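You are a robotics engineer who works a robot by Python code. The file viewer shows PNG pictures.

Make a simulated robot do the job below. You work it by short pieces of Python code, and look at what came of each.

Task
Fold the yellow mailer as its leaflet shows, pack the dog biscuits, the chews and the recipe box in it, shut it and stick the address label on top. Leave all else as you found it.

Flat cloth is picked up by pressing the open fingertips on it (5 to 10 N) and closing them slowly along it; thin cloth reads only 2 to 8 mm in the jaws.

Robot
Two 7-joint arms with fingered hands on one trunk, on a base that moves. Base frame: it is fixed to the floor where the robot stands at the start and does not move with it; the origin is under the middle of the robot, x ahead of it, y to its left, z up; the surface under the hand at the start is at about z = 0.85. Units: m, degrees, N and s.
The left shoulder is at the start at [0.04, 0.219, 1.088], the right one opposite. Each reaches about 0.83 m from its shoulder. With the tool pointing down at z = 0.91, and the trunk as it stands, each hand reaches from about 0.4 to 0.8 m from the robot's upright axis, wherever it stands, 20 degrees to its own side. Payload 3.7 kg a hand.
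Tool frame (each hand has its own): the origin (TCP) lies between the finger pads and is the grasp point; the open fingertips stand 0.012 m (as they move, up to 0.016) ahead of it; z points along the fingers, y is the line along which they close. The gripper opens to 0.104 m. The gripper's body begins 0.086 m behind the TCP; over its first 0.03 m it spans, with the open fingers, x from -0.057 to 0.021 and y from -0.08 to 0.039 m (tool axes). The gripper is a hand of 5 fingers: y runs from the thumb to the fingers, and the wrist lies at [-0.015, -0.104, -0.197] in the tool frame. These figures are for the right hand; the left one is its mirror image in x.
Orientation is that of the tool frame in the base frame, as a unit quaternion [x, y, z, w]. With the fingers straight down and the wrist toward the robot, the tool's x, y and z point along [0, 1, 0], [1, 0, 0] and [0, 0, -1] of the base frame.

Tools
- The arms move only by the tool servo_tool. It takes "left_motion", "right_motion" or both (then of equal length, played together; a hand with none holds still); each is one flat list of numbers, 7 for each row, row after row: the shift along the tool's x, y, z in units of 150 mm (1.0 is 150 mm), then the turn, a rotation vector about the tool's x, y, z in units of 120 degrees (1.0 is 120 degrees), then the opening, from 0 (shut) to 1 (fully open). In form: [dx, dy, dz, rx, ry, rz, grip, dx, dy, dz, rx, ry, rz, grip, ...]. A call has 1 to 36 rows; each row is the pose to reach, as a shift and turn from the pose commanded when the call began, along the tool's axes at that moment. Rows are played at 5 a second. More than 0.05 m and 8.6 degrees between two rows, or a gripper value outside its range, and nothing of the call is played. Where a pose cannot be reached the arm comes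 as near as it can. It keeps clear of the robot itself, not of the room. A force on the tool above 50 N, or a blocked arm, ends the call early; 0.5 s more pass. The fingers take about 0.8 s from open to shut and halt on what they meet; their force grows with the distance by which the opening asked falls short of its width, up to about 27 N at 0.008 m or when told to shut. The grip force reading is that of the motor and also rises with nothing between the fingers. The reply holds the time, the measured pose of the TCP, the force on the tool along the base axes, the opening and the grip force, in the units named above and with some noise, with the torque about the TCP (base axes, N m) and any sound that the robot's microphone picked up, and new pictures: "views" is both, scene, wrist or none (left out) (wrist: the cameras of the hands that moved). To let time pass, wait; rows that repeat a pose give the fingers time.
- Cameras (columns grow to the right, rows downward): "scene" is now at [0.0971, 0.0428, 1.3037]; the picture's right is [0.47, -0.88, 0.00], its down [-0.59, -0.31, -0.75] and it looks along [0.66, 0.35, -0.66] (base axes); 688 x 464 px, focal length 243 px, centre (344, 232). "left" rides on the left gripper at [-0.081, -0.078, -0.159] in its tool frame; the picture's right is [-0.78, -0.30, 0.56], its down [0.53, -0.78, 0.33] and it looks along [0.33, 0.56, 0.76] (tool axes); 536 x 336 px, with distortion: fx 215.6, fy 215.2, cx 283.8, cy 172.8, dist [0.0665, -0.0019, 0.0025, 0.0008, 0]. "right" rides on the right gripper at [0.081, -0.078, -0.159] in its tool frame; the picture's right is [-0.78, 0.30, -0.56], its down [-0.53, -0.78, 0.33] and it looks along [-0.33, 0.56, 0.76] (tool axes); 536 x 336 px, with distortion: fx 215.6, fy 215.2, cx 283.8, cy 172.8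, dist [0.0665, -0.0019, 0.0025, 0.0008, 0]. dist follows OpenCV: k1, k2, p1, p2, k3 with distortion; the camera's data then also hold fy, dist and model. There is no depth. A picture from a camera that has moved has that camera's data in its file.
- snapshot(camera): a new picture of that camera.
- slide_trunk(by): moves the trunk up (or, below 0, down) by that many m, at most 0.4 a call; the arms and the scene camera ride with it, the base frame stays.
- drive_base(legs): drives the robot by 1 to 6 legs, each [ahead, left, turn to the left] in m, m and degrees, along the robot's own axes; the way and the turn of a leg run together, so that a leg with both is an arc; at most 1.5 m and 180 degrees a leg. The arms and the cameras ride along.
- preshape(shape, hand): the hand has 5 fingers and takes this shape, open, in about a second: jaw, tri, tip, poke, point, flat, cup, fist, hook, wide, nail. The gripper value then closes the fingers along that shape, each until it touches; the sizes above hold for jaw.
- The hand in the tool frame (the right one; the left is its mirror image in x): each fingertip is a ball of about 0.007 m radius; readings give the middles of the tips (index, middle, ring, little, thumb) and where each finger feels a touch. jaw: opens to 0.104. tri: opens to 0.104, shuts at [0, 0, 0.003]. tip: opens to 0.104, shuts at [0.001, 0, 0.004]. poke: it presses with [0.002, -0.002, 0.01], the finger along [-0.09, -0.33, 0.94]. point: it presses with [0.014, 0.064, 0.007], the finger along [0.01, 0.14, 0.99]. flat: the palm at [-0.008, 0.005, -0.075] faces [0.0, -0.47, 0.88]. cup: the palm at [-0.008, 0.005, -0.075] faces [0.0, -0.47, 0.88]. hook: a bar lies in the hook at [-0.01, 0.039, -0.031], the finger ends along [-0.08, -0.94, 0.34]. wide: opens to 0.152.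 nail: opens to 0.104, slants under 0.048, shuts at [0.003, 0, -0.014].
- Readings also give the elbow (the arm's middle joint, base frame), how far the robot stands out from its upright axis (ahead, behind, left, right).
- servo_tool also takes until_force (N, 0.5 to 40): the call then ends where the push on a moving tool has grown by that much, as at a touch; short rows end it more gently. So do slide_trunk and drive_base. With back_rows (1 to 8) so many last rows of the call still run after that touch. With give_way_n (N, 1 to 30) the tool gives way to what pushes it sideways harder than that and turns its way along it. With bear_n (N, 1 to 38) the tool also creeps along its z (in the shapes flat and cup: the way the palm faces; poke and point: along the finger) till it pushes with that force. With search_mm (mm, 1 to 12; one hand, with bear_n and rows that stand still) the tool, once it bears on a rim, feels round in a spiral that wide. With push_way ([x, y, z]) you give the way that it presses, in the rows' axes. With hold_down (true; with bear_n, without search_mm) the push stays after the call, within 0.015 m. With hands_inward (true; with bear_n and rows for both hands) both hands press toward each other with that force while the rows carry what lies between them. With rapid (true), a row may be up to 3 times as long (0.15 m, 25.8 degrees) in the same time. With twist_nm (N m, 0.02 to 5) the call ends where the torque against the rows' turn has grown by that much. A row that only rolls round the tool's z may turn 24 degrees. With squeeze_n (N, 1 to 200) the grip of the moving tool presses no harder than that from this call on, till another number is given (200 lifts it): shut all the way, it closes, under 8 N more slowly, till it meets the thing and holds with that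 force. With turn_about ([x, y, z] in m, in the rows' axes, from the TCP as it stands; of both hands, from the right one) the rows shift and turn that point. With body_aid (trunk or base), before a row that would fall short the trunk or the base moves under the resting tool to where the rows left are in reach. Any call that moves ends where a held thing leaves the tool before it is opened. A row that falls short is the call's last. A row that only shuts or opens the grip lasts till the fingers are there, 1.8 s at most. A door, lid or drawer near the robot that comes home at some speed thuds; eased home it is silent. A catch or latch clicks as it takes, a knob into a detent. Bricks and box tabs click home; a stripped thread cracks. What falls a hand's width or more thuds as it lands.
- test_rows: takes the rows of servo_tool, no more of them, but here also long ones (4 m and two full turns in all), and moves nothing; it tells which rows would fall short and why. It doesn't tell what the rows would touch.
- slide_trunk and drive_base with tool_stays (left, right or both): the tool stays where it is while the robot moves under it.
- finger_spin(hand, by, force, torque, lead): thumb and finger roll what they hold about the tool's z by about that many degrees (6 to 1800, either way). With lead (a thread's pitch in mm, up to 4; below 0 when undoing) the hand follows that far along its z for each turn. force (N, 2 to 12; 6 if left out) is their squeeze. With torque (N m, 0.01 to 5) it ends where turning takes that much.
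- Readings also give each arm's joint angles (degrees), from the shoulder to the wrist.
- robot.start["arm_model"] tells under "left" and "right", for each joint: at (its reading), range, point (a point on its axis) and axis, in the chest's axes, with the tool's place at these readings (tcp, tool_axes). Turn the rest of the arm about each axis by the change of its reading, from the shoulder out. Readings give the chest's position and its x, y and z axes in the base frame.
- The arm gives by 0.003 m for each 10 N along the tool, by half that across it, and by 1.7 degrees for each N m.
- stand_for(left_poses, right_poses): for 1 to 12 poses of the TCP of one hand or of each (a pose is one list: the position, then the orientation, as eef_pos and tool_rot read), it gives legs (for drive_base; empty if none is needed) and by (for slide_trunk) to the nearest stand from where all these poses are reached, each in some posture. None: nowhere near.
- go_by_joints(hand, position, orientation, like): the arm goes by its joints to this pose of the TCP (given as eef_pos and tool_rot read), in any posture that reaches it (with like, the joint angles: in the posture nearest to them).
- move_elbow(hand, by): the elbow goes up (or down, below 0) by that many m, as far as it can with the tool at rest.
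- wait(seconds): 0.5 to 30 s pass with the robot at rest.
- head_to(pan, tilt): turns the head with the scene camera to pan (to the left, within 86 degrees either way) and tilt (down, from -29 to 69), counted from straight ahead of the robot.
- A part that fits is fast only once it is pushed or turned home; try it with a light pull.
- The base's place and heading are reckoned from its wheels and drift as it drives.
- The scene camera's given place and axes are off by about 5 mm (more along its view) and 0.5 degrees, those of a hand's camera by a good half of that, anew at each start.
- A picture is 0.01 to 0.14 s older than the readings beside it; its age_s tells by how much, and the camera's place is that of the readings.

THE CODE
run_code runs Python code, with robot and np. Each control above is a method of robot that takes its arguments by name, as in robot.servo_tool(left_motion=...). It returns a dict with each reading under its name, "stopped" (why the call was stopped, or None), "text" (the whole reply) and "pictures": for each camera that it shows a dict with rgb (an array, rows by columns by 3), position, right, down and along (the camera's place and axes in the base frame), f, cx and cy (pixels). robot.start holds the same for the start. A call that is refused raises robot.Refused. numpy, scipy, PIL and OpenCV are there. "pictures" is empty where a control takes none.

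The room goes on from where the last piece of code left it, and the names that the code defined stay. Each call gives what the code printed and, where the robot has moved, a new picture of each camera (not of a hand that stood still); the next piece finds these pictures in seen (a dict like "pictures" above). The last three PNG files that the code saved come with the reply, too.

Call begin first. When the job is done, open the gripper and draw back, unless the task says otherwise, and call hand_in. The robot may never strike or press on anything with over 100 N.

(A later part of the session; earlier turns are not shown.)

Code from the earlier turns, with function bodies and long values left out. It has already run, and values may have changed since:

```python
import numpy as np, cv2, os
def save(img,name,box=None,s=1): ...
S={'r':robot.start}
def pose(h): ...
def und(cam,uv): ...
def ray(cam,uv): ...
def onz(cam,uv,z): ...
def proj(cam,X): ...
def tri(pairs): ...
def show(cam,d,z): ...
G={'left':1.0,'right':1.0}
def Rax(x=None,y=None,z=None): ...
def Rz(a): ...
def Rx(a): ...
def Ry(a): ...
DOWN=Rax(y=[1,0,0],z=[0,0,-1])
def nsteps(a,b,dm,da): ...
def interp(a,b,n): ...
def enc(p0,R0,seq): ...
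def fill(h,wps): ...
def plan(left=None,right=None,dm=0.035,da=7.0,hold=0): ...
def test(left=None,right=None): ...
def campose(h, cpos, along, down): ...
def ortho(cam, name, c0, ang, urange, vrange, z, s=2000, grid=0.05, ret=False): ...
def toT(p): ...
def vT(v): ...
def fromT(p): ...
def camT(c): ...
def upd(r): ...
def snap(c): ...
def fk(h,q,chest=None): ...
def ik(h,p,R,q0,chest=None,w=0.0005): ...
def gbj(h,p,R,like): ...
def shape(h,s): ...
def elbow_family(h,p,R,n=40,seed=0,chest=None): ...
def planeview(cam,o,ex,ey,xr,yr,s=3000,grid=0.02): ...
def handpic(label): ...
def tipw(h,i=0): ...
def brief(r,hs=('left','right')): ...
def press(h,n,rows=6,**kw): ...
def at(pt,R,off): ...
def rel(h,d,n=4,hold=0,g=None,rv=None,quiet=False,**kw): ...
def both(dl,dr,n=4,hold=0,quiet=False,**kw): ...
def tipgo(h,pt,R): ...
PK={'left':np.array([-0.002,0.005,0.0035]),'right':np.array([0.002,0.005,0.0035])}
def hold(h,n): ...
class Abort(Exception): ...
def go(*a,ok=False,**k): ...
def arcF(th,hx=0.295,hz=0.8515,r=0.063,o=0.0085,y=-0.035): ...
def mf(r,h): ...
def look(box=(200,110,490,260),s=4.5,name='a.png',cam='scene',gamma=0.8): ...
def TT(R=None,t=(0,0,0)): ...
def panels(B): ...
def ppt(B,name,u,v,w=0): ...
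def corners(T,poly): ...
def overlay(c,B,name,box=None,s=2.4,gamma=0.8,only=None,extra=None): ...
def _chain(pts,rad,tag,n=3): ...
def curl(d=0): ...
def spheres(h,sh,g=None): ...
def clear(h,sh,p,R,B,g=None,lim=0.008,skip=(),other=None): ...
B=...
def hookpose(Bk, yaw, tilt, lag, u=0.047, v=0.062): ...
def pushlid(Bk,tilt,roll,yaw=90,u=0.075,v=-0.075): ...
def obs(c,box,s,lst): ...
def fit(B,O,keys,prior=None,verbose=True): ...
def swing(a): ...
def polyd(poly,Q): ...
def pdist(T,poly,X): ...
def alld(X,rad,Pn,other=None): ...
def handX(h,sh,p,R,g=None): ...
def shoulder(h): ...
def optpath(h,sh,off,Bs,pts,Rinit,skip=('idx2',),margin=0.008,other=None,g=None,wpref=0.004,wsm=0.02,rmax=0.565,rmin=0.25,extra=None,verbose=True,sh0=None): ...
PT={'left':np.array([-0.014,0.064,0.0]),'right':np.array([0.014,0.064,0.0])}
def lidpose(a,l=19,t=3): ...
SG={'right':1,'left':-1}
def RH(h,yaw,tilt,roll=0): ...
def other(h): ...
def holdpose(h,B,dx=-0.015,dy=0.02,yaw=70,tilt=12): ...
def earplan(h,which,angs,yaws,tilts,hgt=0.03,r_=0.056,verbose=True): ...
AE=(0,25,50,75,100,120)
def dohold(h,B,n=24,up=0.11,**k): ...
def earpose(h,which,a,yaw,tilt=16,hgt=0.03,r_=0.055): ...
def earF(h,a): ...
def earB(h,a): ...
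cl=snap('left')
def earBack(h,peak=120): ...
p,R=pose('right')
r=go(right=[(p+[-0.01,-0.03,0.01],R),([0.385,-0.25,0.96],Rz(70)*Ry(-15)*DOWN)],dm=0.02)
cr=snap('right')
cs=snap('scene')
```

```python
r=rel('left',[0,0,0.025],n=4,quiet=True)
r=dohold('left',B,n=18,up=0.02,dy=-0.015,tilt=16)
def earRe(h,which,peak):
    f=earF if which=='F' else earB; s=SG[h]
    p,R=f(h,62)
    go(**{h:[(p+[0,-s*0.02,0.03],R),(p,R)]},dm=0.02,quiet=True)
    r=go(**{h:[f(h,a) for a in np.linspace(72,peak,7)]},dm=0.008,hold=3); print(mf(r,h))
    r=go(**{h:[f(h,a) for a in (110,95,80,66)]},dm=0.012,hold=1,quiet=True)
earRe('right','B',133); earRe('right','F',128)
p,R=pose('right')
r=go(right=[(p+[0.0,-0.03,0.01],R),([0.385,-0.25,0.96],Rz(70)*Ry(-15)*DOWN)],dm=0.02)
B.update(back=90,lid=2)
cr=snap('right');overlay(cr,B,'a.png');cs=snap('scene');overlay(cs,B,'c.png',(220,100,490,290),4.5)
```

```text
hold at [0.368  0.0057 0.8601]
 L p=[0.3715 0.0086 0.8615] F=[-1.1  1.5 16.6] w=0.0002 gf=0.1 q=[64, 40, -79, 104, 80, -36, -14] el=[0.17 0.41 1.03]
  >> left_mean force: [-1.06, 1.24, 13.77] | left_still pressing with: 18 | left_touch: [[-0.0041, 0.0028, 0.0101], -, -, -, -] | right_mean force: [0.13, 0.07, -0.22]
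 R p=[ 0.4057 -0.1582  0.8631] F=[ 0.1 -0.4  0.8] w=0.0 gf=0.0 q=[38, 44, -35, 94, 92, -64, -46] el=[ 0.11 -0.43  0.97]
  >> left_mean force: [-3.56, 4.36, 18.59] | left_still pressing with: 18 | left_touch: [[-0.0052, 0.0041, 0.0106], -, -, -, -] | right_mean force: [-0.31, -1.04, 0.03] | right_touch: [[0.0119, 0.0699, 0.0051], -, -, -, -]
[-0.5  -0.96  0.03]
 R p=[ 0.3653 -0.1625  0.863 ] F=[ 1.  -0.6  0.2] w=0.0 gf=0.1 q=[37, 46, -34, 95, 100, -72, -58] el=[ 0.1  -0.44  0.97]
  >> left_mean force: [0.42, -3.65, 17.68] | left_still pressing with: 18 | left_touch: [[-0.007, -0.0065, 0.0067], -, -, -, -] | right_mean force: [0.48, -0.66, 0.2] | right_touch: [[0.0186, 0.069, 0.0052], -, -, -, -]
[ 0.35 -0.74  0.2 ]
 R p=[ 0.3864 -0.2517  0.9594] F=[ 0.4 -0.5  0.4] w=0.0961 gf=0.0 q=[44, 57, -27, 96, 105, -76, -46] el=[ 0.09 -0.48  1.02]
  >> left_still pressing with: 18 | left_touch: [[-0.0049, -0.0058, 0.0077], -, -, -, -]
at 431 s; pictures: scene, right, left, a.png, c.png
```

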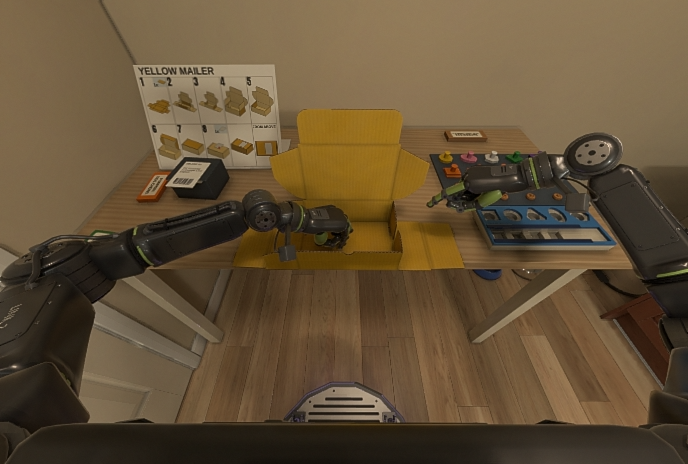

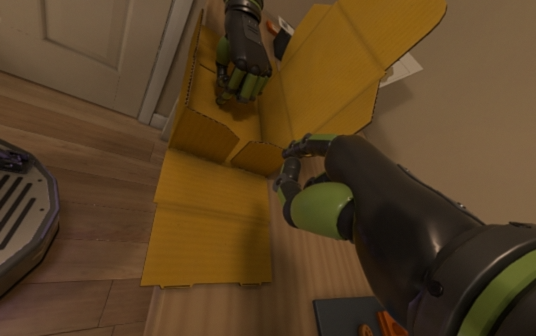

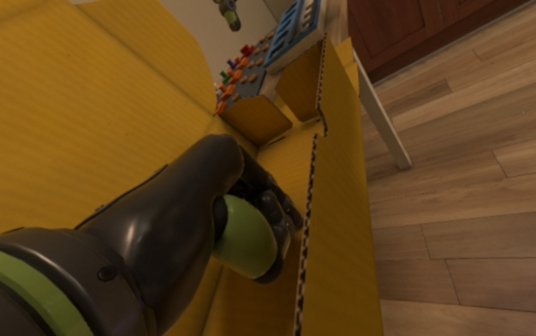

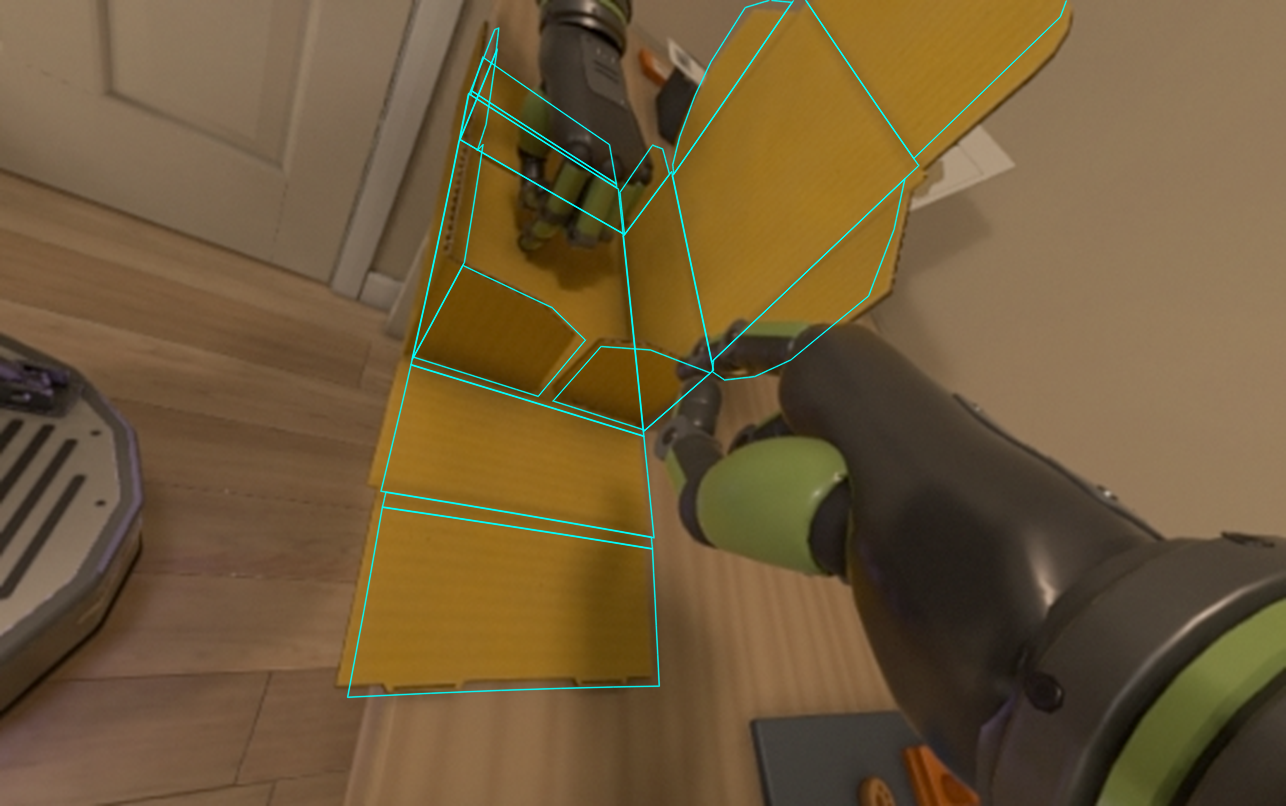

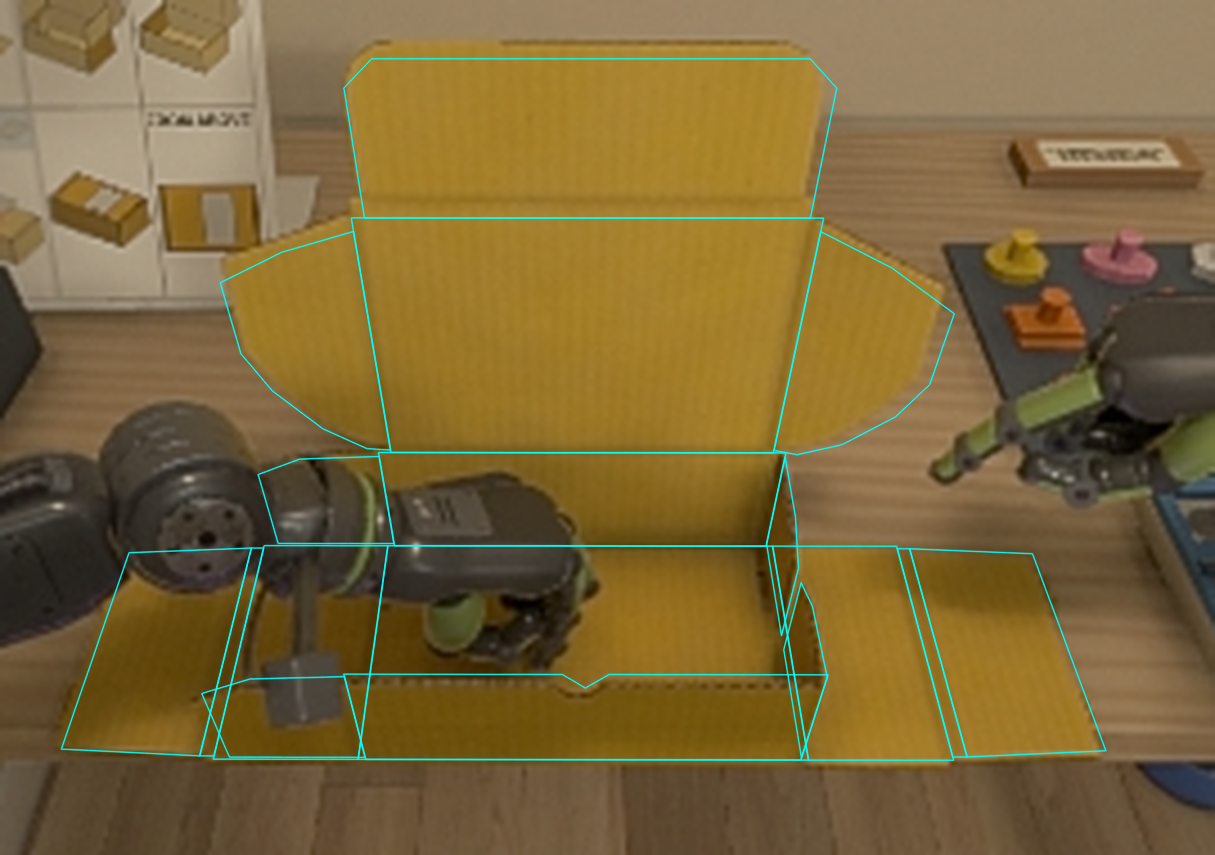

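```python
B.update(x=0.382,y=-0.009,front=88,back=89,lid=1)
r=rel('left',[0,0,0.025],n=4,quiet=True)
p,R=pose('left')
r=go(left=[(p+[0,0.01,0.085],R),([0.35,0.26,0.99],RH('left',65,16))],dm=0.025)
upd(robot.preshape(shape='point',hand='left')); upd(robot.preshape(shape='poke',hand='right')); G['left']=G['right']=0
hp_=holdpose('right',B,dy=-0.01,tilt=14); print(clear('right','poke',*hp_,B,lim=0.02))
r=go(right=[([0.365,-0.2,0.98],None)],quiet=True)
r=dohold('right',B,n=18,dy=-0.01,tilt=14)
cl=snap('left');overlay(cl,B,'a.png')
p,R=earF('left',-14)
r=go(left=[(p+[0,0.04,0.09],R),(p+[0,0.01,0.02],R),(p,R)],dm=0.025)
r=go(left=[earF('left',a) for a in np.linspace(0,124,13)],dm=0.008,hold=3); print(mf(r,'left'))
r=go(left=[earF('left',a) for a in (110,100,90,80,70)],dm=0.012,hold=1,quiet=True)
earBack('left',127)
p,R=pose('left')
r=go(left=[(p+[-0.01,0.03,0.01],R),([0.385,0.23,0.96],RH('left',70,15))],dm=0.02)
B.update(eFL=90,eBL=90)
cl=snap('left');overlay(cl,B,'b.png');cs=snap('scene');overlay(cs,B,'c.png',(220,100,490,290),4.5)
```

```text
L p=[0.3516 0.2608 0.9896] F=[-0.5  0.1  0. ] w=0.0002 gf=0.0 q=[64, 77, -58, 106, 122, -57, -47] el=[0.03 0.53 1.11]
{'idx1-base': 16, 'idx2-base': 0, 'wrist0-eFR': 20, 'idx1-table': 19, 'idx2-table': 3}
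hold at [ 0.3665 -0.0228  0.8598]
 R p=[ 0.3682 -0.024   0.8617] F=[-1.3 -1.3 17.3] w=0.0 gf=0.0 q=[43, 34, -49, 105, 72, -57, -21] el=[ 0.14 -0.39  0.96]
  >> left_mean force: [0.16, 0.27, 0.07] | right_mean force: [-0.76, -0.5, 13.97] | right_still pressing with: 18 | right_touch: [[0.0044, 0.0027, 0.01], -, -, -, -]
 L p=[0.2673 0.2163 0.8632] F=[-0.3  0.2  0.1] w=0.0002 gf=0.0 q=[46, 84, -69, 124, 109, -27, -45] el=[-0.01  0.53  1.11]
  >> right_still pressing with: 18 | right_touch: [[0.0056, 0.0036, 0.0091], -, -, -, -]
 L p=[0.3627 0.1445 0.8664] F=[0.2 0.8 0.1] w=0.096 gf=0.1 q=[59, 54, -68, 96, 116, -54, -61] el=[0.12 0.47 1.05]
  >> left_mean force: [0.09, 0.9, 0.08] | left_touch: [[-0.018, 0.0682, 0.0044], -, -, -, -] | right_mean force: [-3.08, -6.22, 17.65] | right_still pressing with: 18 | right_touch: [[0.0053, 0.0063, 0.01], -, -, -, -]
[0.26 0.87 0.08]
 L p=[0.4842 0.2182 0.8649] F=[-0.6  0.6  0.1] w=0.0001 gf=0.0 q=[66, 40, -65, 55, 122, -71, -79] el=[0.18 0.41 1.05]
  >> right_still pressing with: 18 | right_touch: [[0.0044, 0.0059, 0.0104], -, -, -, -]
 L p=[0.402  0.143  0.8647] F=[-0.8  0.9  0.3] w=0.0001 gf=0.1 q=[59, 53, -70, 96, 108, -44, -47] el=[0.13 0.46 1.05]
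  >> left_mean force: [-0.36, 0.89, 0.19] | left_touch: [[-0.0109, 0.0684, 0.0048], -, -, -, -] | right_mean force: [-2.9, -6.15, 17.71] | right_still pressing with: 18 | right_touch: [[0.0036, 0.0062, 0.0119], -, -, -, -]
[-0.19  0.94  0.19]
 L p=[0.4063 0.1968 0.8638] F=[ 0.4 -0.4  0.2] w=0.0959 gf=0.0 q=[58, 56, -66, 88, 118, -53, -62] el=[0.11 0.48 1.05]
  >> right_still pressing with: 18 | right_touch: [[0.0032, 0.0064, 0.0106], -, -, -, -]
 L p=[0.3855 0.2283 0.9594] F=[-0.1 -0.2  1.1] w=0.0959 gf=0.1 q=[67, 66, -64, 98, 118, -58, -49] el=[0.08 0.5  1.1 ]
  >> right_still pressing with: 18 | right_touch: [[0.004, 0.006, 0.0106], -, -, -, -]
at 471 s; pictures: scene, right, left, a.png, b.png, c.png
```

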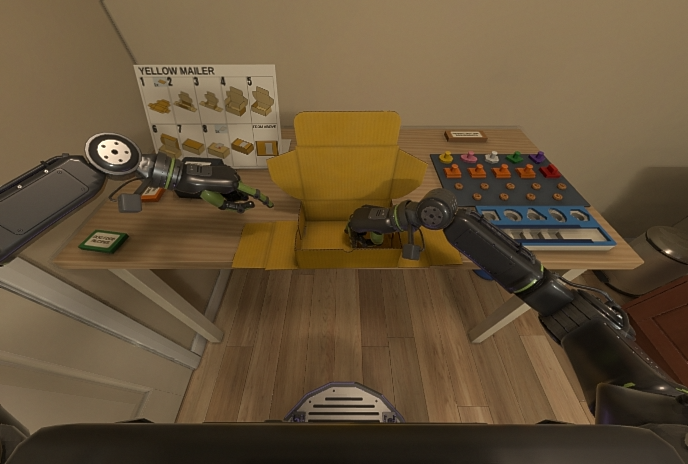

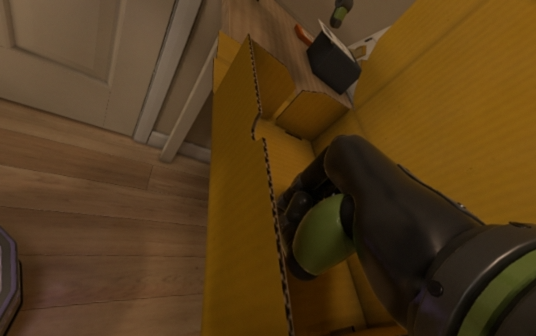

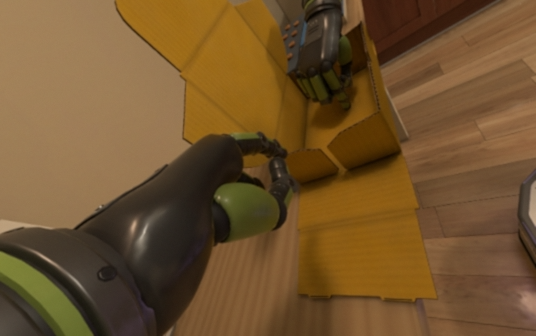

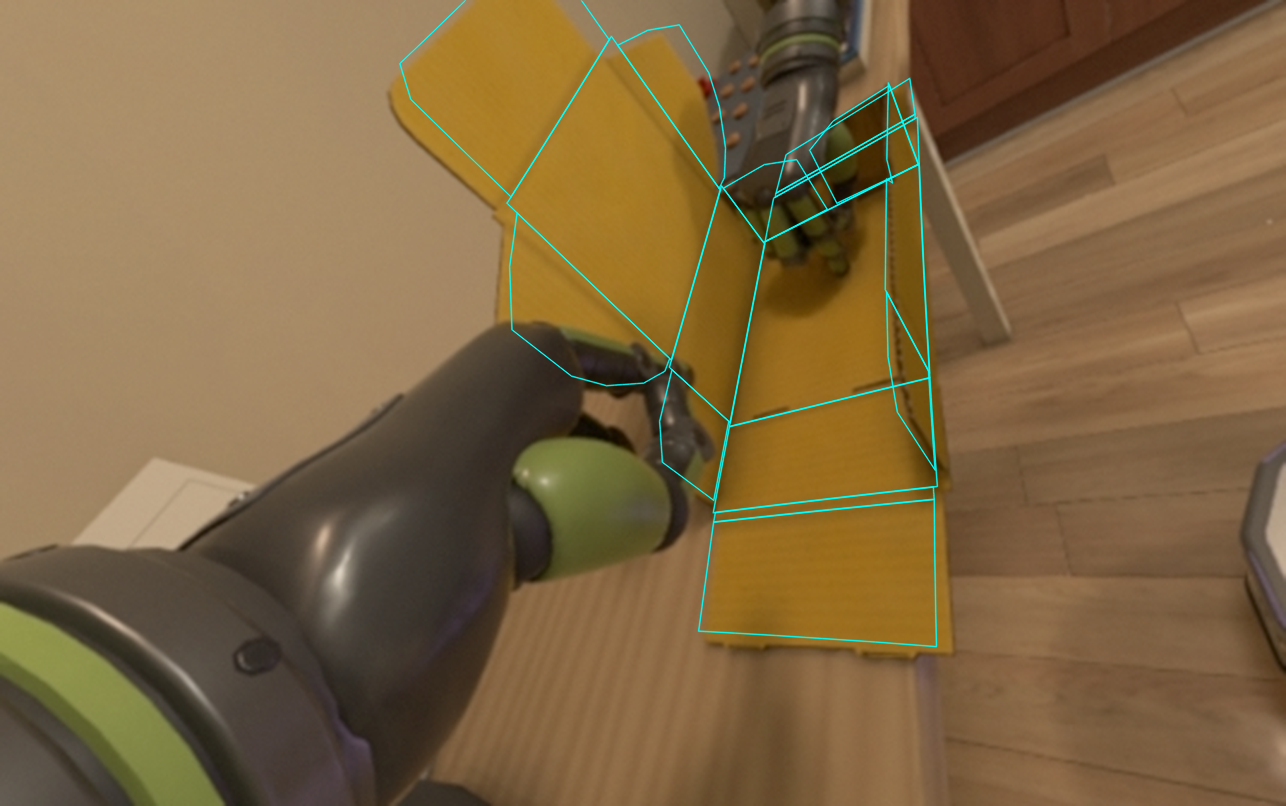

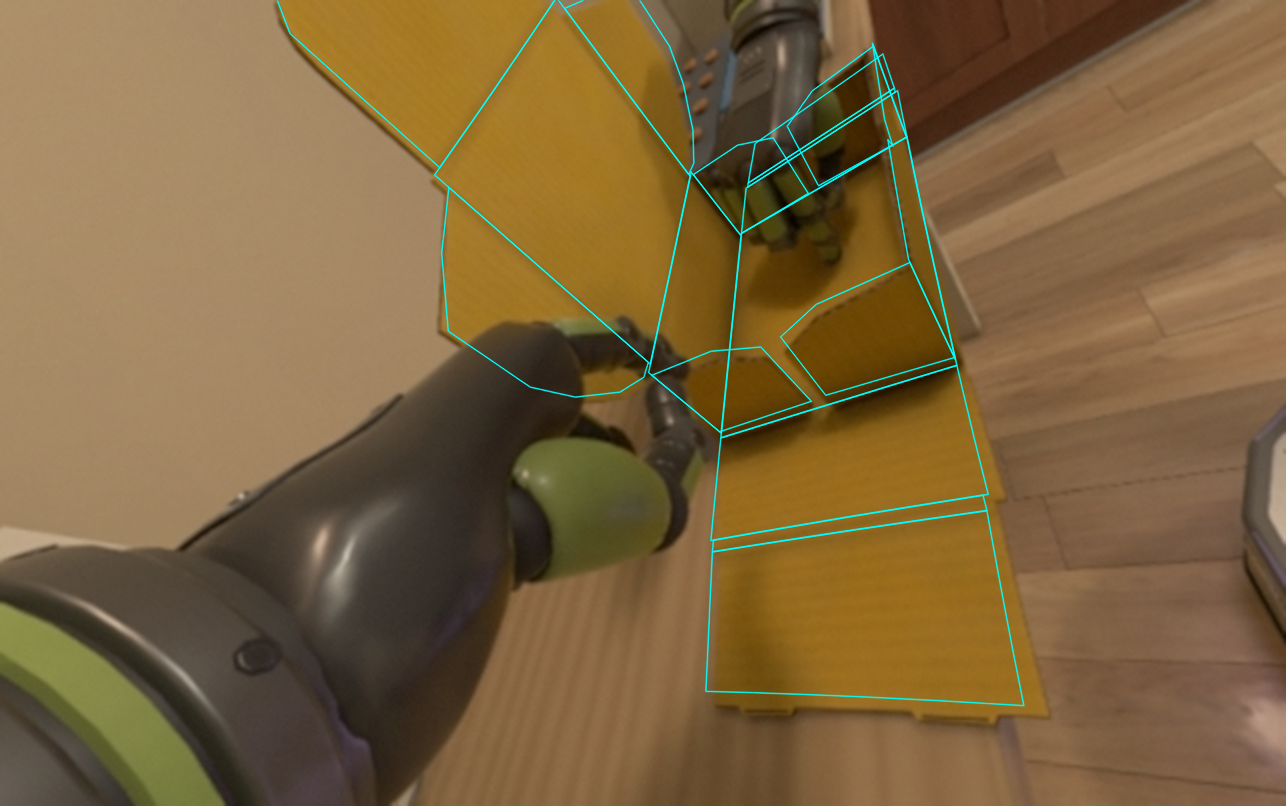

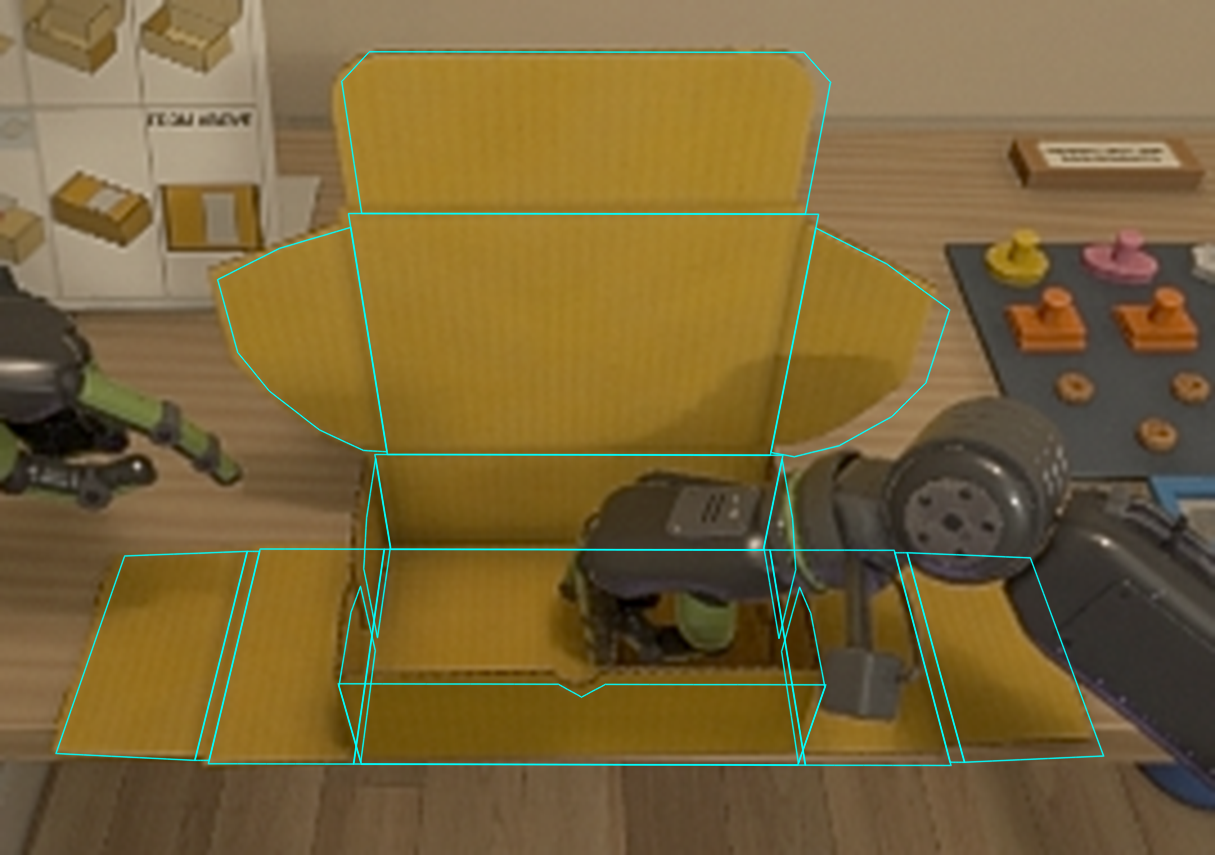

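```python
B.update(x=0.382,y=-0.007,yaw=1.2,front=90)
earRe('left','B',131); earRe('left','F',128)
p,R=pose('left')
r=go(left=[(p+[0.0,0.03,0.01],R),([0.385,0.23,0.96],RH('left',70,15))],dm=0.02)
cl=snap('left');overlay(cl,B,'b.png');cs=snap('scene');overlay(cs,B,'c.png',(220,100,490,290),4.5)
```

```text
L p=[0.4008 0.14   0.8641] F=[0.2 1.4 0. ] w=0.0003 gf=0.2 q=[60, 54, -71, 97, 106, -43, -44] el=[0.13 0.47 1.05]
  >> left_mean force: [-0.58, 1.11, 0.01] | left_touch: [[-0.0112, 0.0699, 0.0049], -, -, -, -] | right_mean force: [-2.89, -5.71, 17.47] | right_still pressing with: 18 | right_touch: [[0.0043, 0.0055, 0.0104], -, -, -, -]
[-0.36  1.2   0.01]
 L p=[0.3605 0.1429 0.8639] F=[0.3 0.4 0.7] w=0.096 gf=0.1 q=[58, 55, -69, 98, 116, -52, -60] el=[0.12 0.47 1.05]
  >> left_mean force: [0.26, 0.8, 0.28] | left_touch: [[-0.0181, 0.0672, 0.005], -, -, -, -] | right_mean force: [-2.75, -5.91, 17.41] | right_still pressing with: 18 | right_touch: [[0.004, 0.0062, 0.0107], -, -, -, -]
[0.4  0.74 0.28]
 L p=[0.3858 0.2298 0.9598] F=[ 0.1 -0.6  0.2] w=0.096 gf=0.0 q=[67, 66, -63, 98, 119, -58, -50] el=[0.08 0.5  1.09]
  >> right_still pressing with: 18 | right_touch: [[0.0046, 0.0058, 0.0109], -, -, -, -]
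at 488 s; pictures: scene, b.png, c.png
```

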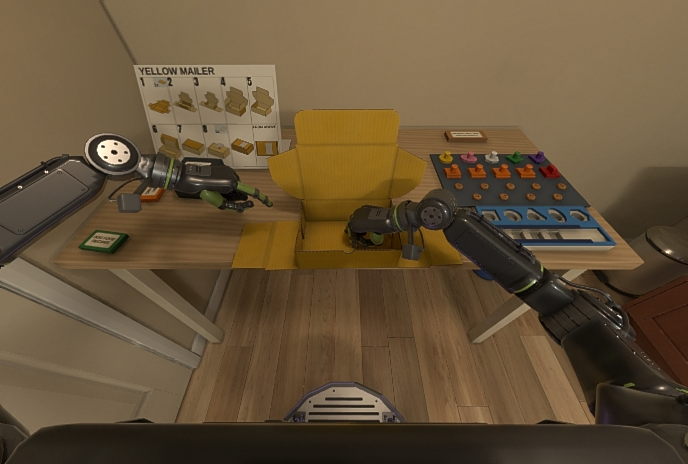

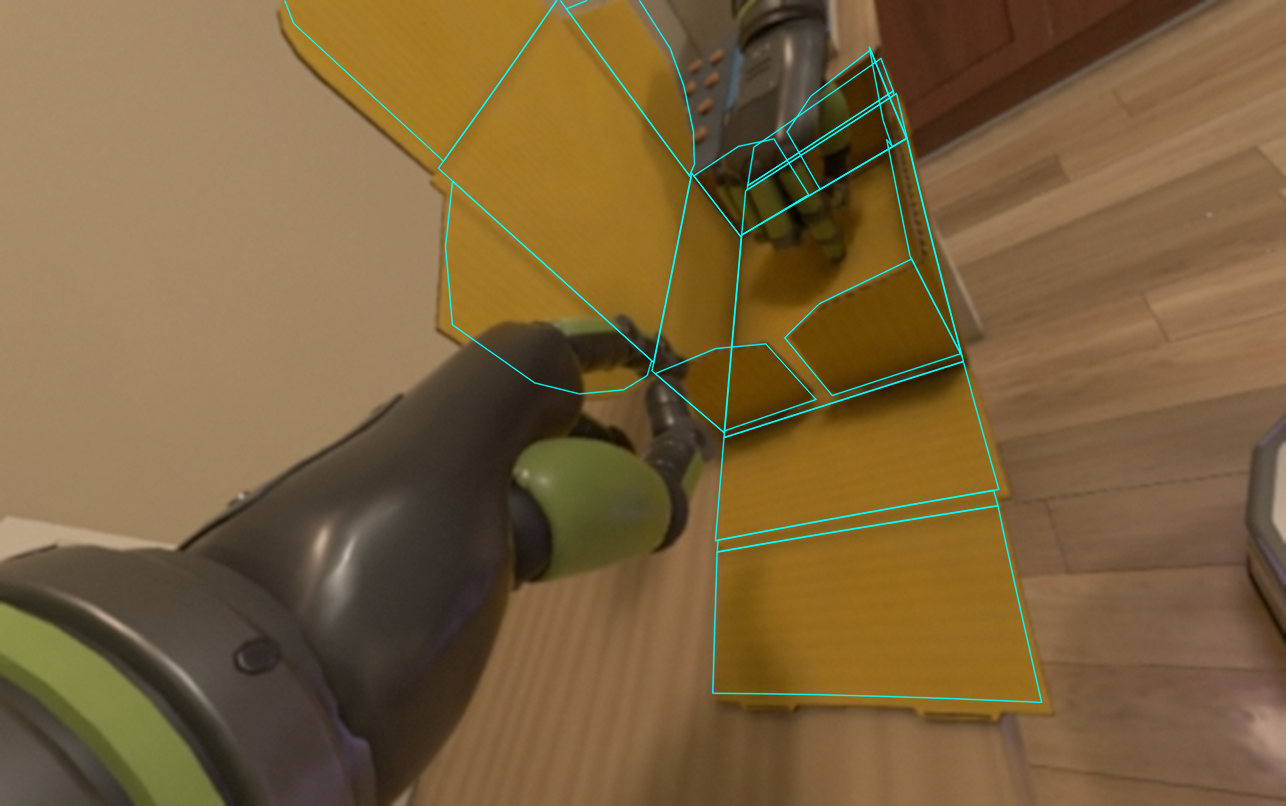

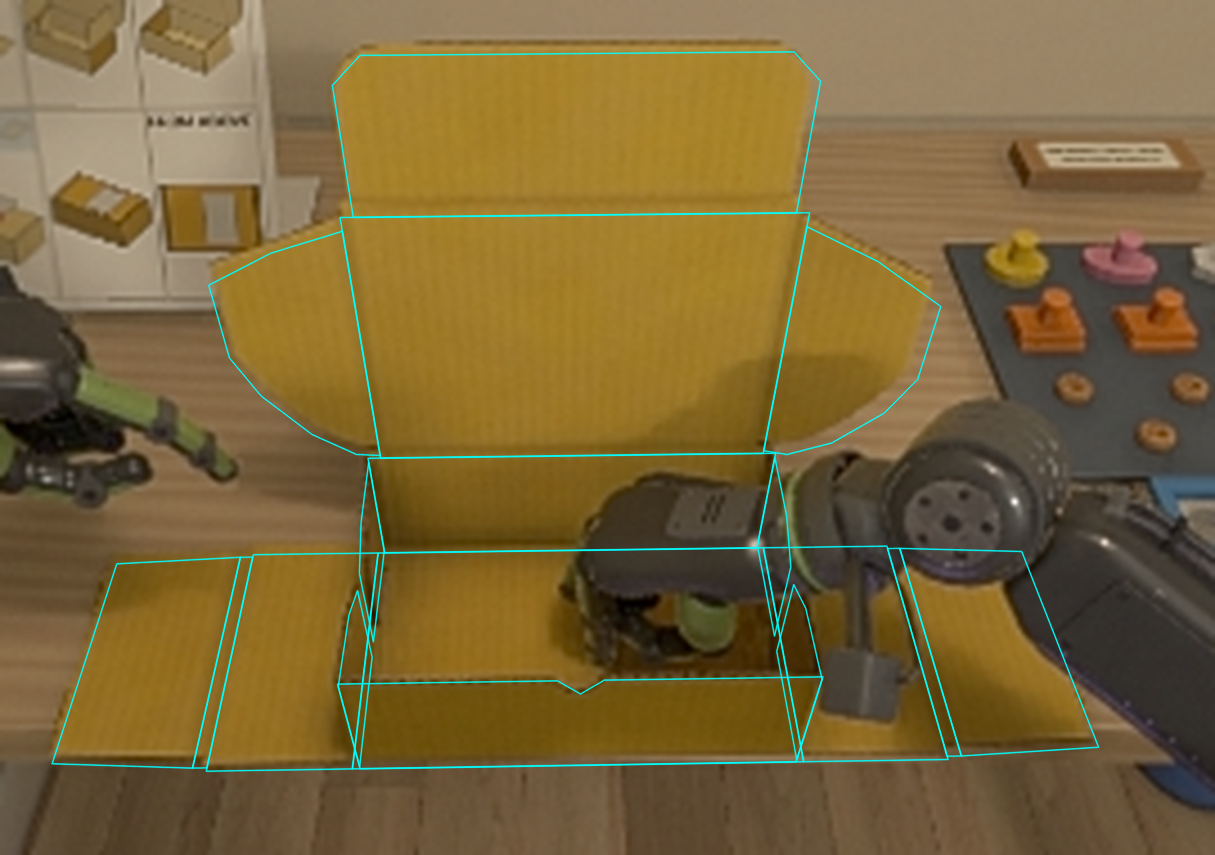

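```python
B.update(eFL=88,eBL=88,dR=25,back=88,lid=0,front=89,y=-0.006,yaw=1.0)
SIDE=[(0,0,0),(8,3,3),(16,6,5),(32,13,11),(60,13,11),(90,13,11),(90,32,28),(90,50,42),(90,65,57),(90,78,72),(90,88,84)]
def sideB(h,st):
    n='L' if h=='left' else 'R'; return dict(B,**{'s'+n:st[0],'t'+n:st[1],'i'+n:st[2]})
def sidept(h,st,vf,u=0.05,w=-0.0095):
    n='L' if h=='left' else 'R'; return ppt(sideB(h,st),'i'+n,u,vf*(1 if h=='left' else -1),w)
VF=[0.060,0.058,0.052,0.04,0.025,0.015,0.015,0.015,0.015,0.015,0.015]
WW=[-0.014,-0.014,-0.013,-0.011]+[-0.0095]*7
Bs=[sideB('left',s) for s in SIDE]; pts=[sidept('left',s,v,w=w) for s,v,w in zip(SIDE,VF,WW)]
Ri=[RH('left',y,t) for y,t in zip((20,25,30,45,60,75,80,85,85,85,85),(50,50,50,50,45,40,25,10,0,-15,-25))]
hpR=holdpose('right',B,dy=-0.04,tilt=12); print(clear('right','poke',*hpR,B,lim=0.02))
PS=optpath('left','point',PT['left'],Bs,pts,Ri,skip=('idx2',),other=('right','poke',*hpR),wpref=0.008,wsm=0.012)
print(np.array(pts))
```

```text
{'idx1-base': 16, 'idx2-base': 0, 'thb0-eFR': 11, 'idx1-table': 19, 'idx2-table': 3}
0 [0.312 0.262 0.775] [-22. -78.  -4.] [16, 56, -81, 80, 62, 82, -10] 0.0 [0.   0.47 0.96] {'idx1-iL': -2, 'idx2-iL': 0, 'idx2-table': 0}
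1 [0.311 0.265 0.8  ] [-25. -74.  -7.] [19, 63, -82, 88, 61, 75, -6] 0.0 [0.   0.49 1.  ] {'idx1-iL': -1, 'idx2-iL': 1}
2 [0.314 0.265 0.826] [-32. -68.  -6.] [24, 71, -82, 95, 58, 66, 0] 0.0 [-0.    0.51  1.03] {'idx1-iL': -1, 'idx2-iL': 1}
3 [0.324 0.255 0.88 ] [-48. -56.   2.] [34, 82, -79, 107, 45, 44, 16] 0.0 [-0.02  0.53  1.1 ] {'idx1-iL': 2, 'idx2-iL': 2}
4 [0.343 0.213 0.928] [-60. -45.   3.] [56, 81, -83, 112, 12, 28, 54] 0.0 [0.   0.53 1.11] {'idx2-iL': 1}
5 [0.36  0.153 0.949] [-70. -34.   3.] [88, 70, -106, 111, -17, 24, 89] 0.0 [0.07 0.51 1.14] {'idx2-iL': 1}
6 [0.364 0.131 0.945] [-76. -21.   3.] [107, 59, -122, 108, -30, 27, 108] 0.0 [0.12 0.48 1.19] {'idx2-iL': 1}
7 [0.368 0.121 0.933] [-80.  -7.   3.] [117, 45, -133, 105, -36, 30, 120] 0.0 [0.16 0.43 1.24] {'idx2-iL': 1}
8 [0.369 0.122 0.924] [-81.  10.   4.] [125, 30, -142, 102, -40, 33, 131] 0.0 [0.18 0.37 1.29] {'idx2-iL': 1}
9 [0.369 0.128 0.924] [-79.  30.   6.] [128, 14, -145, 98, -49, 42, 147] 0.0 [0.2  0.29 1.32] {'idx2-iL': 1}
10 [0.367 0.153 0.88 ] [-79.   1.  -1.] [111, 44, -133, 99, -41, 35, 122] 0.0 [0.17 0.43 1.22] {'thb2-eFL': -1, 'idx0-sL': 2, 'mid0-sL': 3, 'thb2-sL': -3, 'idx0-tL': -3, 'mid0-tL': 3, 'idx0-iL': -3, 'idx1-iL': 3, 'idx2-iL': 1}
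[[0.3176 0.2444 0.8375]
 [0.3196 0.2455 0.862 ]
 [0.3257 0.2415 0.8864]
 [0.3381 0.2181 0.9324]
 [0.354  0.1664 0.9732]
 [0.3652 0.0984 0.9843]
 [0.3657 0.0692 0.9671]
 [0.3659 0.0557 0.9401]
 [0.3659 0.0575 0.9122]
 [0.3657 0.0712 0.8905]
 [0.3654 0.0879 0.8796]]
at 488 s; pictures: none, as the robot has not moved
```

```python
def sidepath(h):
    YT=[(22,56),(24,56),(30,55),(45,50),(62,42),(75,32),(80,20),(83,8),(84,-3),(84,-12),(84,-15)]
    W2=[-0.018,-0.017,-0.015,-0.012]+[-0.0095]*7
    out=[]
    for st,v,w,(y,t) in zip(SIDE,VF,W2,YT):
        R=Rz(B['yaw'])*RH(h,y,t); out.append((at(sidept(h,st,v,w=w),R,PT[h]),R))
    return out
PS=sidepath('left')
for st,(p,R) in zip(SIDE,PS): print(st,p.round(3),clear('left','point',p,R,sideB('left',st),lim=0.005,other=('right','poke',*hpR)))
p,R=PS[0]
r=test(left=[(p+[-0.05,0.03,0.12],R),(p+[-0.04,0,-0.005],R)]+PS)
```

```text
(0, 0, 0) [0.289 0.27  0.78 ] {'idx1-iL': -4, 'idx2-iL': 1, 'idx2-table': 0}
(8, 3, 3) [0.292 0.273 0.806] {'idx1-iL': -3, 'idx2-iL': 1, 'idx2-table': 4}
(16, 6, 5) [0.3   0.272 0.832] {'idx1-iL': -3, 'idx2-iL': 0}
(32, 13, 11) [0.318 0.258 0.883] {'idx1-iL': 1, 'idx2-iL': 2}
(60, 13, 11) [0.343 0.215 0.93 ] {'idx2-iL': 1}
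(90, 13, 11) [0.364 0.154 0.95 ] {'idx2-iL': 1}
(90, 32, 28) [0.368 0.131 0.945] {'idx2-iL': 1}
(90, 50, 42) [0.371 0.12  0.931] {'idx2-iL': 1}
(90, 65, 57) [0.372 0.123 0.916] {'idx2-iL': 1}
(90, 78, 72) [0.372 0.135 0.904] {'thb1-eFL': 0, 'thb2-eFL': 0, 'rng0-eBL': 3, 'mid0-sL': 0, 'mid1-sL': -6, 'rng0-sL': -2, 'rng1-sL': 1, 'thb1-sL': -5, 'thb2-sL': -2, 'mid0-tL': -8, 'mid1-tL': -6, 'rng0-tL': -4, 'rng1-tL': 1, 'thb1-tL': -8, 'thb2-tL': -9, 'idx2-iL': 1, 'mid0-iL': -8, 'mid1-iL': -3, 'rng0-iL': -3, 'thb1-iL': -6, 'thb2-iL': -9}
(90, 88, 84) [0.372 0.151 0.896] {'mid0-eFL': 5, 'thb1-eFL': 2, 'thb2-eFL': -8, 'mid0-eBL': -1, 'rng0-eBL': 4, 'mid0-sL': -5, 'mid1-sL': 4, 'rng0-sL': 1, 'thb1-sL': 0, 'thb2-sL': -7, 'mid0-tL': -4, 'rng0-tL': 2, 'thb1-tL': 1, 'thb2-tL': 1, 'idx2-iL': 1, 'mid0-iL': -1, 'thb2-iL': -1}
every row is in reach
left fingertips at the last pose, as now bent (base frame): [[0.467, 0.047, 0.879], [0.474, 0.103, 0.952], [0.488, 0.109, 0.959], [0.5, 0.112, 0.963], [0.456, 0.068, 0.913]]
at 488 s; pictures: scene
```

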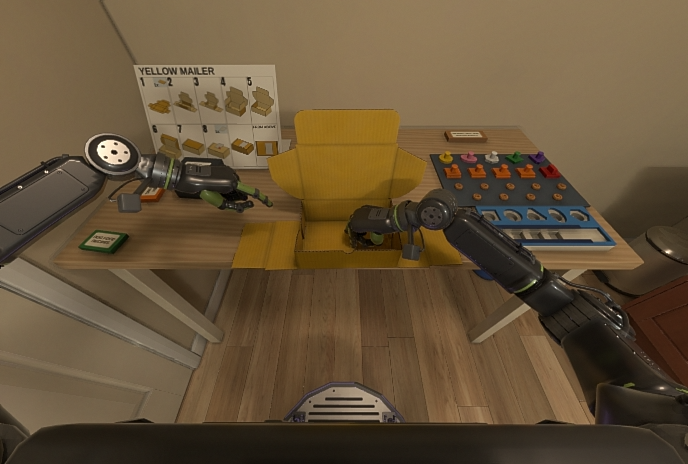

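```python
r=rel('right',[0,0,0.025],n=4,quiet=True)
r=dohold('right',B,n=20,up=0.02,dy=-0.035,tilt=12)
p,R=PS[0]
r=go(left=[([0.30,0.28,0.96],RH('left',45,35)),(p+[-0.04,0.015,0.11],R)],dm=0.025,da=5)
r=go(left=[(p+[-0.04,0.01,-0.004],R)],dm=0.02)
r=go(left=[(p+[-0.003,0,-0.004],R)],dm=0.006,hold=2); print(tipw('left'))
cl=snap('left');overlay(cl,B,'b.png');cs=snap('scene');overlay(cs,B,'c.png',(170,100,490,320),4)
```

```text
hold at [ 0.3623 -0.0451  0.8605]
 R p=[ 0.3667 -0.0461  0.8619] F=[-3.4 -0.5 19.8] w=0.0 gf=0.0 q=[43, 37, -48, 105, 76, -60, -24] el=[ 0.14 -0.4   0.96]
  >> left_mean force: [-0.03, -0.02, -0.16] | right_mean force: [-1.05, -1.19, 15.97] | right_still pressing with: 20 | right_touch: [[0.005, 0.0024, 0.0098], -, -, -, -]
 L p=[0.2497 0.2833 0.8917] F=[ 0.4  1.  -0.3] w=0.096 gf=0.1 q=[-39, 12, 30, 130, 111, -35, -80] el=[-0.23  0.29  0.89]
  >> right_still pressing with: 20 | right_touch: [[0.005, 0.004, 0.0114], -, -, -, -]
 L p=[0.2489 0.2817 0.7749] F=[-0.7  0.6  0.2] w=0.096 gf=0.0 q=[-36, 10, 22, 109, 130, -41, -112] el=[-0.22  0.28  0.88]
  >> right_still pressing with: 20 | right_touch: [[0.0075, -0.002, 0.0089], -, -, -, -]
 L p=[0.2855 0.2698 0.7774] F=[-0.3 -0.4  0.4] w=0.096 gf=0.1 q=[-30, 12, 18, 107, 126, -37, -109] el=[-0.19  0.29  0.87]
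  >> left_mean force: [0.02, -0.21, 0.01] | right_mean force: [0.62, 4.19, 19.7] | right_still pressing with: 20 | right_touch: [[0.006, -0.0007, 0.0102], -, -, -, -]
[0.3136 0.2431 0.8301]
at 502 s; pictures: scene, right, left, b.png, c.png
```

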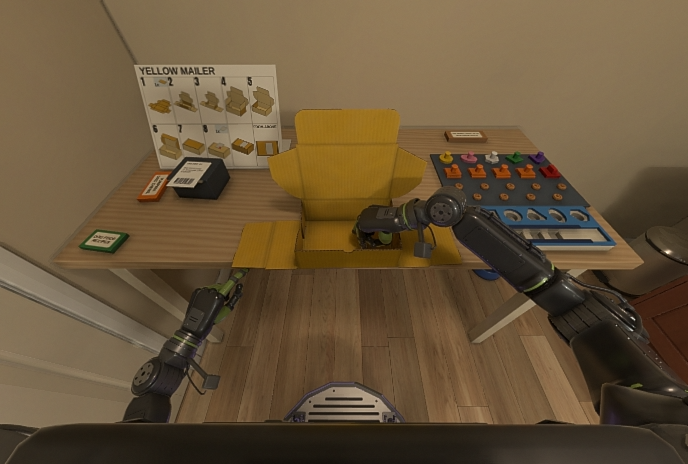

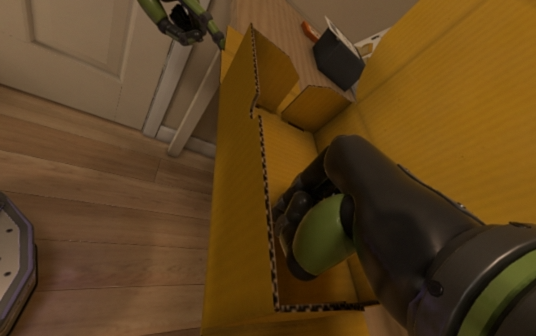

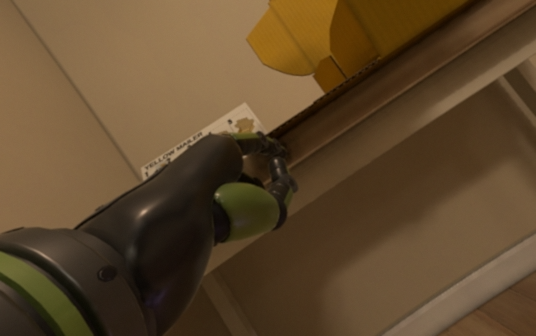

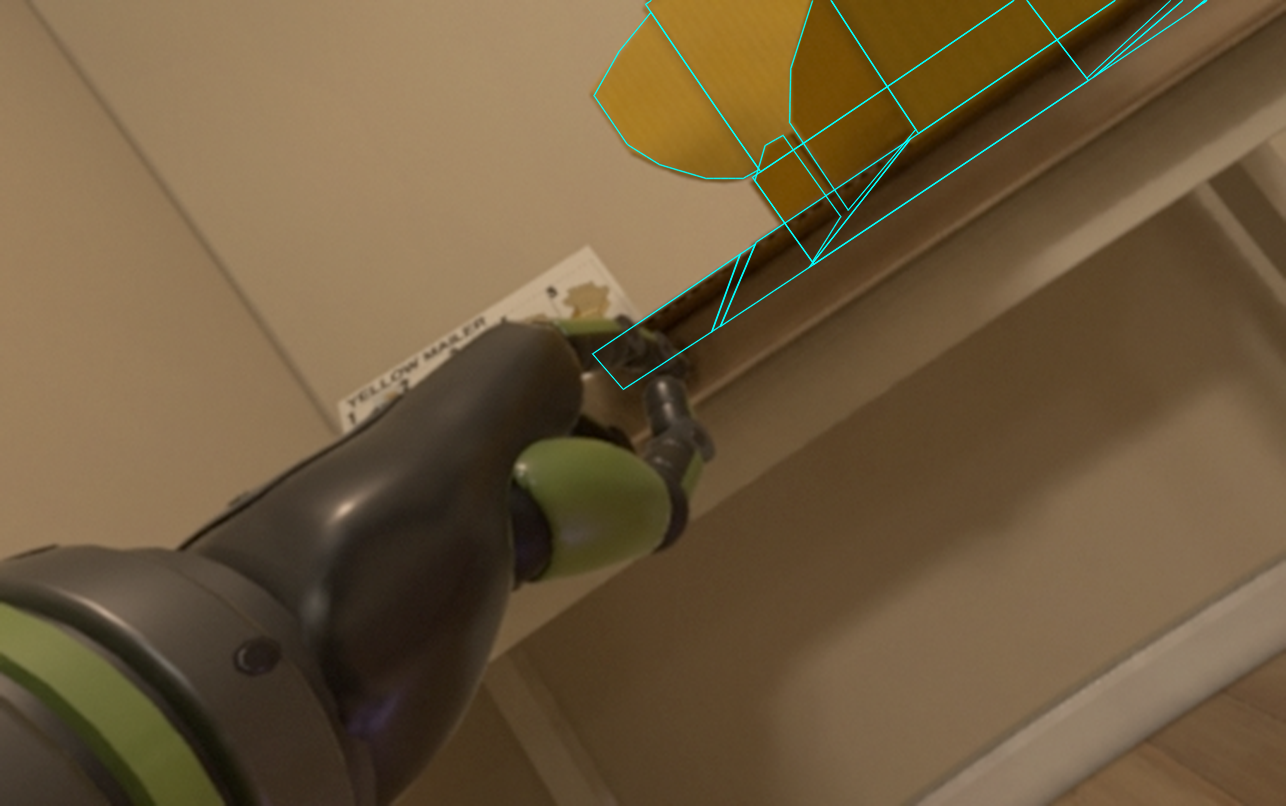

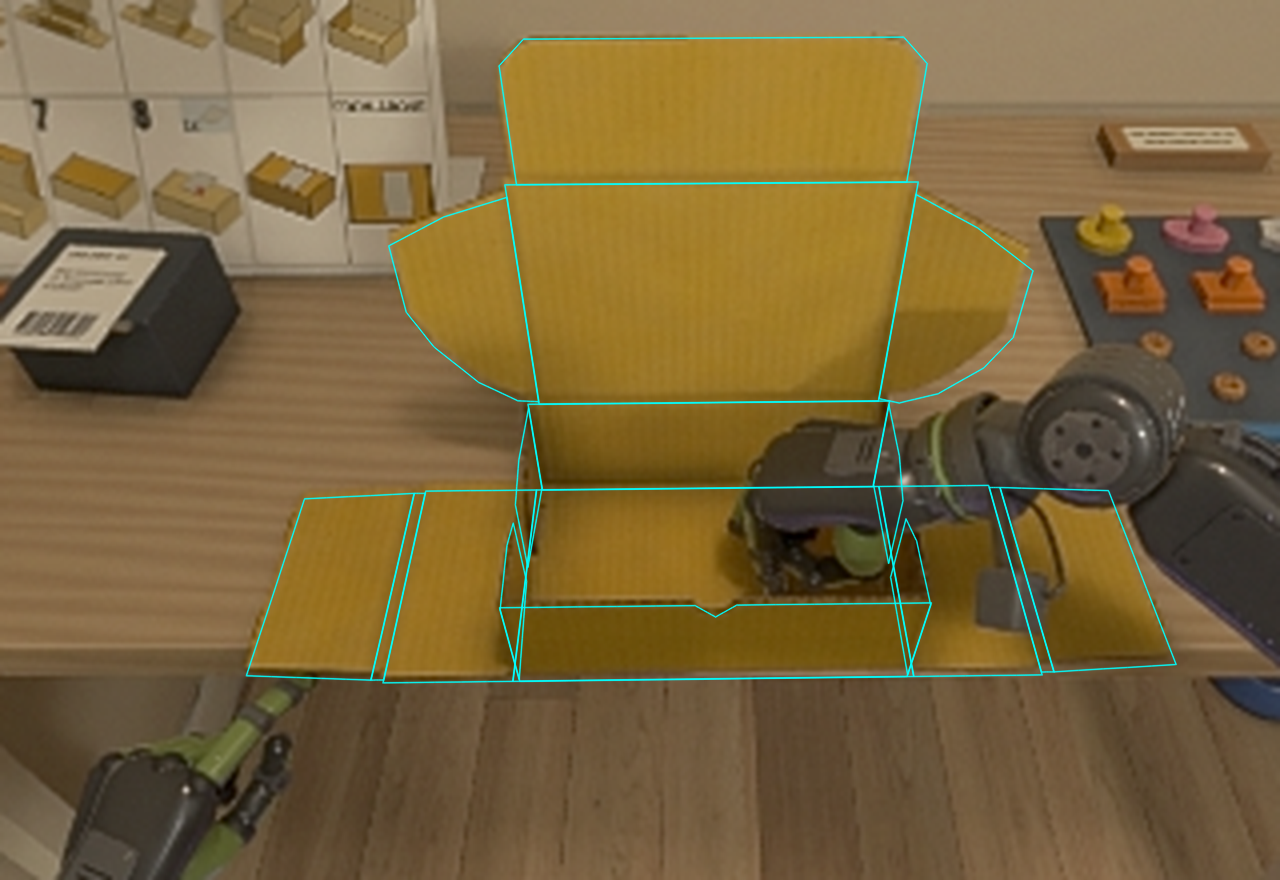

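```python
test(left=PS[1:9])
p1,R1=PS[1]
r=go(left=[(p1+[-0.004,0,0],R1),PS[2]],dm=0.006,da=2,hold=2); print(mf(r,'left'))
assert r.get('left_touch')
r=go(left=[PS[3]],dm=0.008,da=3,hold=2); print(mf(r,'left'))
cl=snap('left');overlay(cl,sideB('left',SIDE[3]),'b.png');cs=snap('scene');overlay(cs,sideB('left',SIDE[3]),'c.png',(170,100,490,320),4)
```

```text
every row is in reach
left fingertips at the last pose, as now bent (base frame): [[0.475, 0.016, 0.911], [0.478, 0.087, 0.972], [0.491, 0.094, 0.978], [0.503, 0.098, 0.982], [0.462, 0.045, 0.94]]
 L p=[0.3008 0.2742 0.8318] F=[ 0.1 -0.2 -0.4] w=0.0 gf=0.0 q=[-30, 26, 16, 113, 126, -33, -96] el=[-0.18  0.36  0.89]
  >> left_mean force: [-0.12, 0.35, -0.56] | left_touch: [[-0.0162, 0.0641, -0.0273], -, -, -, -] | right_mean force: [2.31, 5.36, 18.65] | right_still pressing with: 20 | right_touch: [[0.0065, -0.0067, 0.0082], -, -, -, -]
[-0.05  0.37 -0.56]
 L p=[0.3176 0.2548 0.883 ] F=[-0.3  1.  -0.6] w=0.096 gf=0.0 q=[-22, 45, 12, 113, 126, -37, -81] el=[-0.12  0.45  0.93]
  >> left_mean force: [-0.27, 0.5, -0.77] | left_touch: [[-0.0183, 0.0688, -0.0033], -, -, -, -] | right_mean force: [-3.41, -4.91, 20.85] | right_still pressing with: 20 | right_touch: [[0.0058, -0.0018, 0.0091], -, -, -, -]
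[-0.17  0.54 -0.77]
at 508 s; pictures: scene, right, left, b.png, c.png
```

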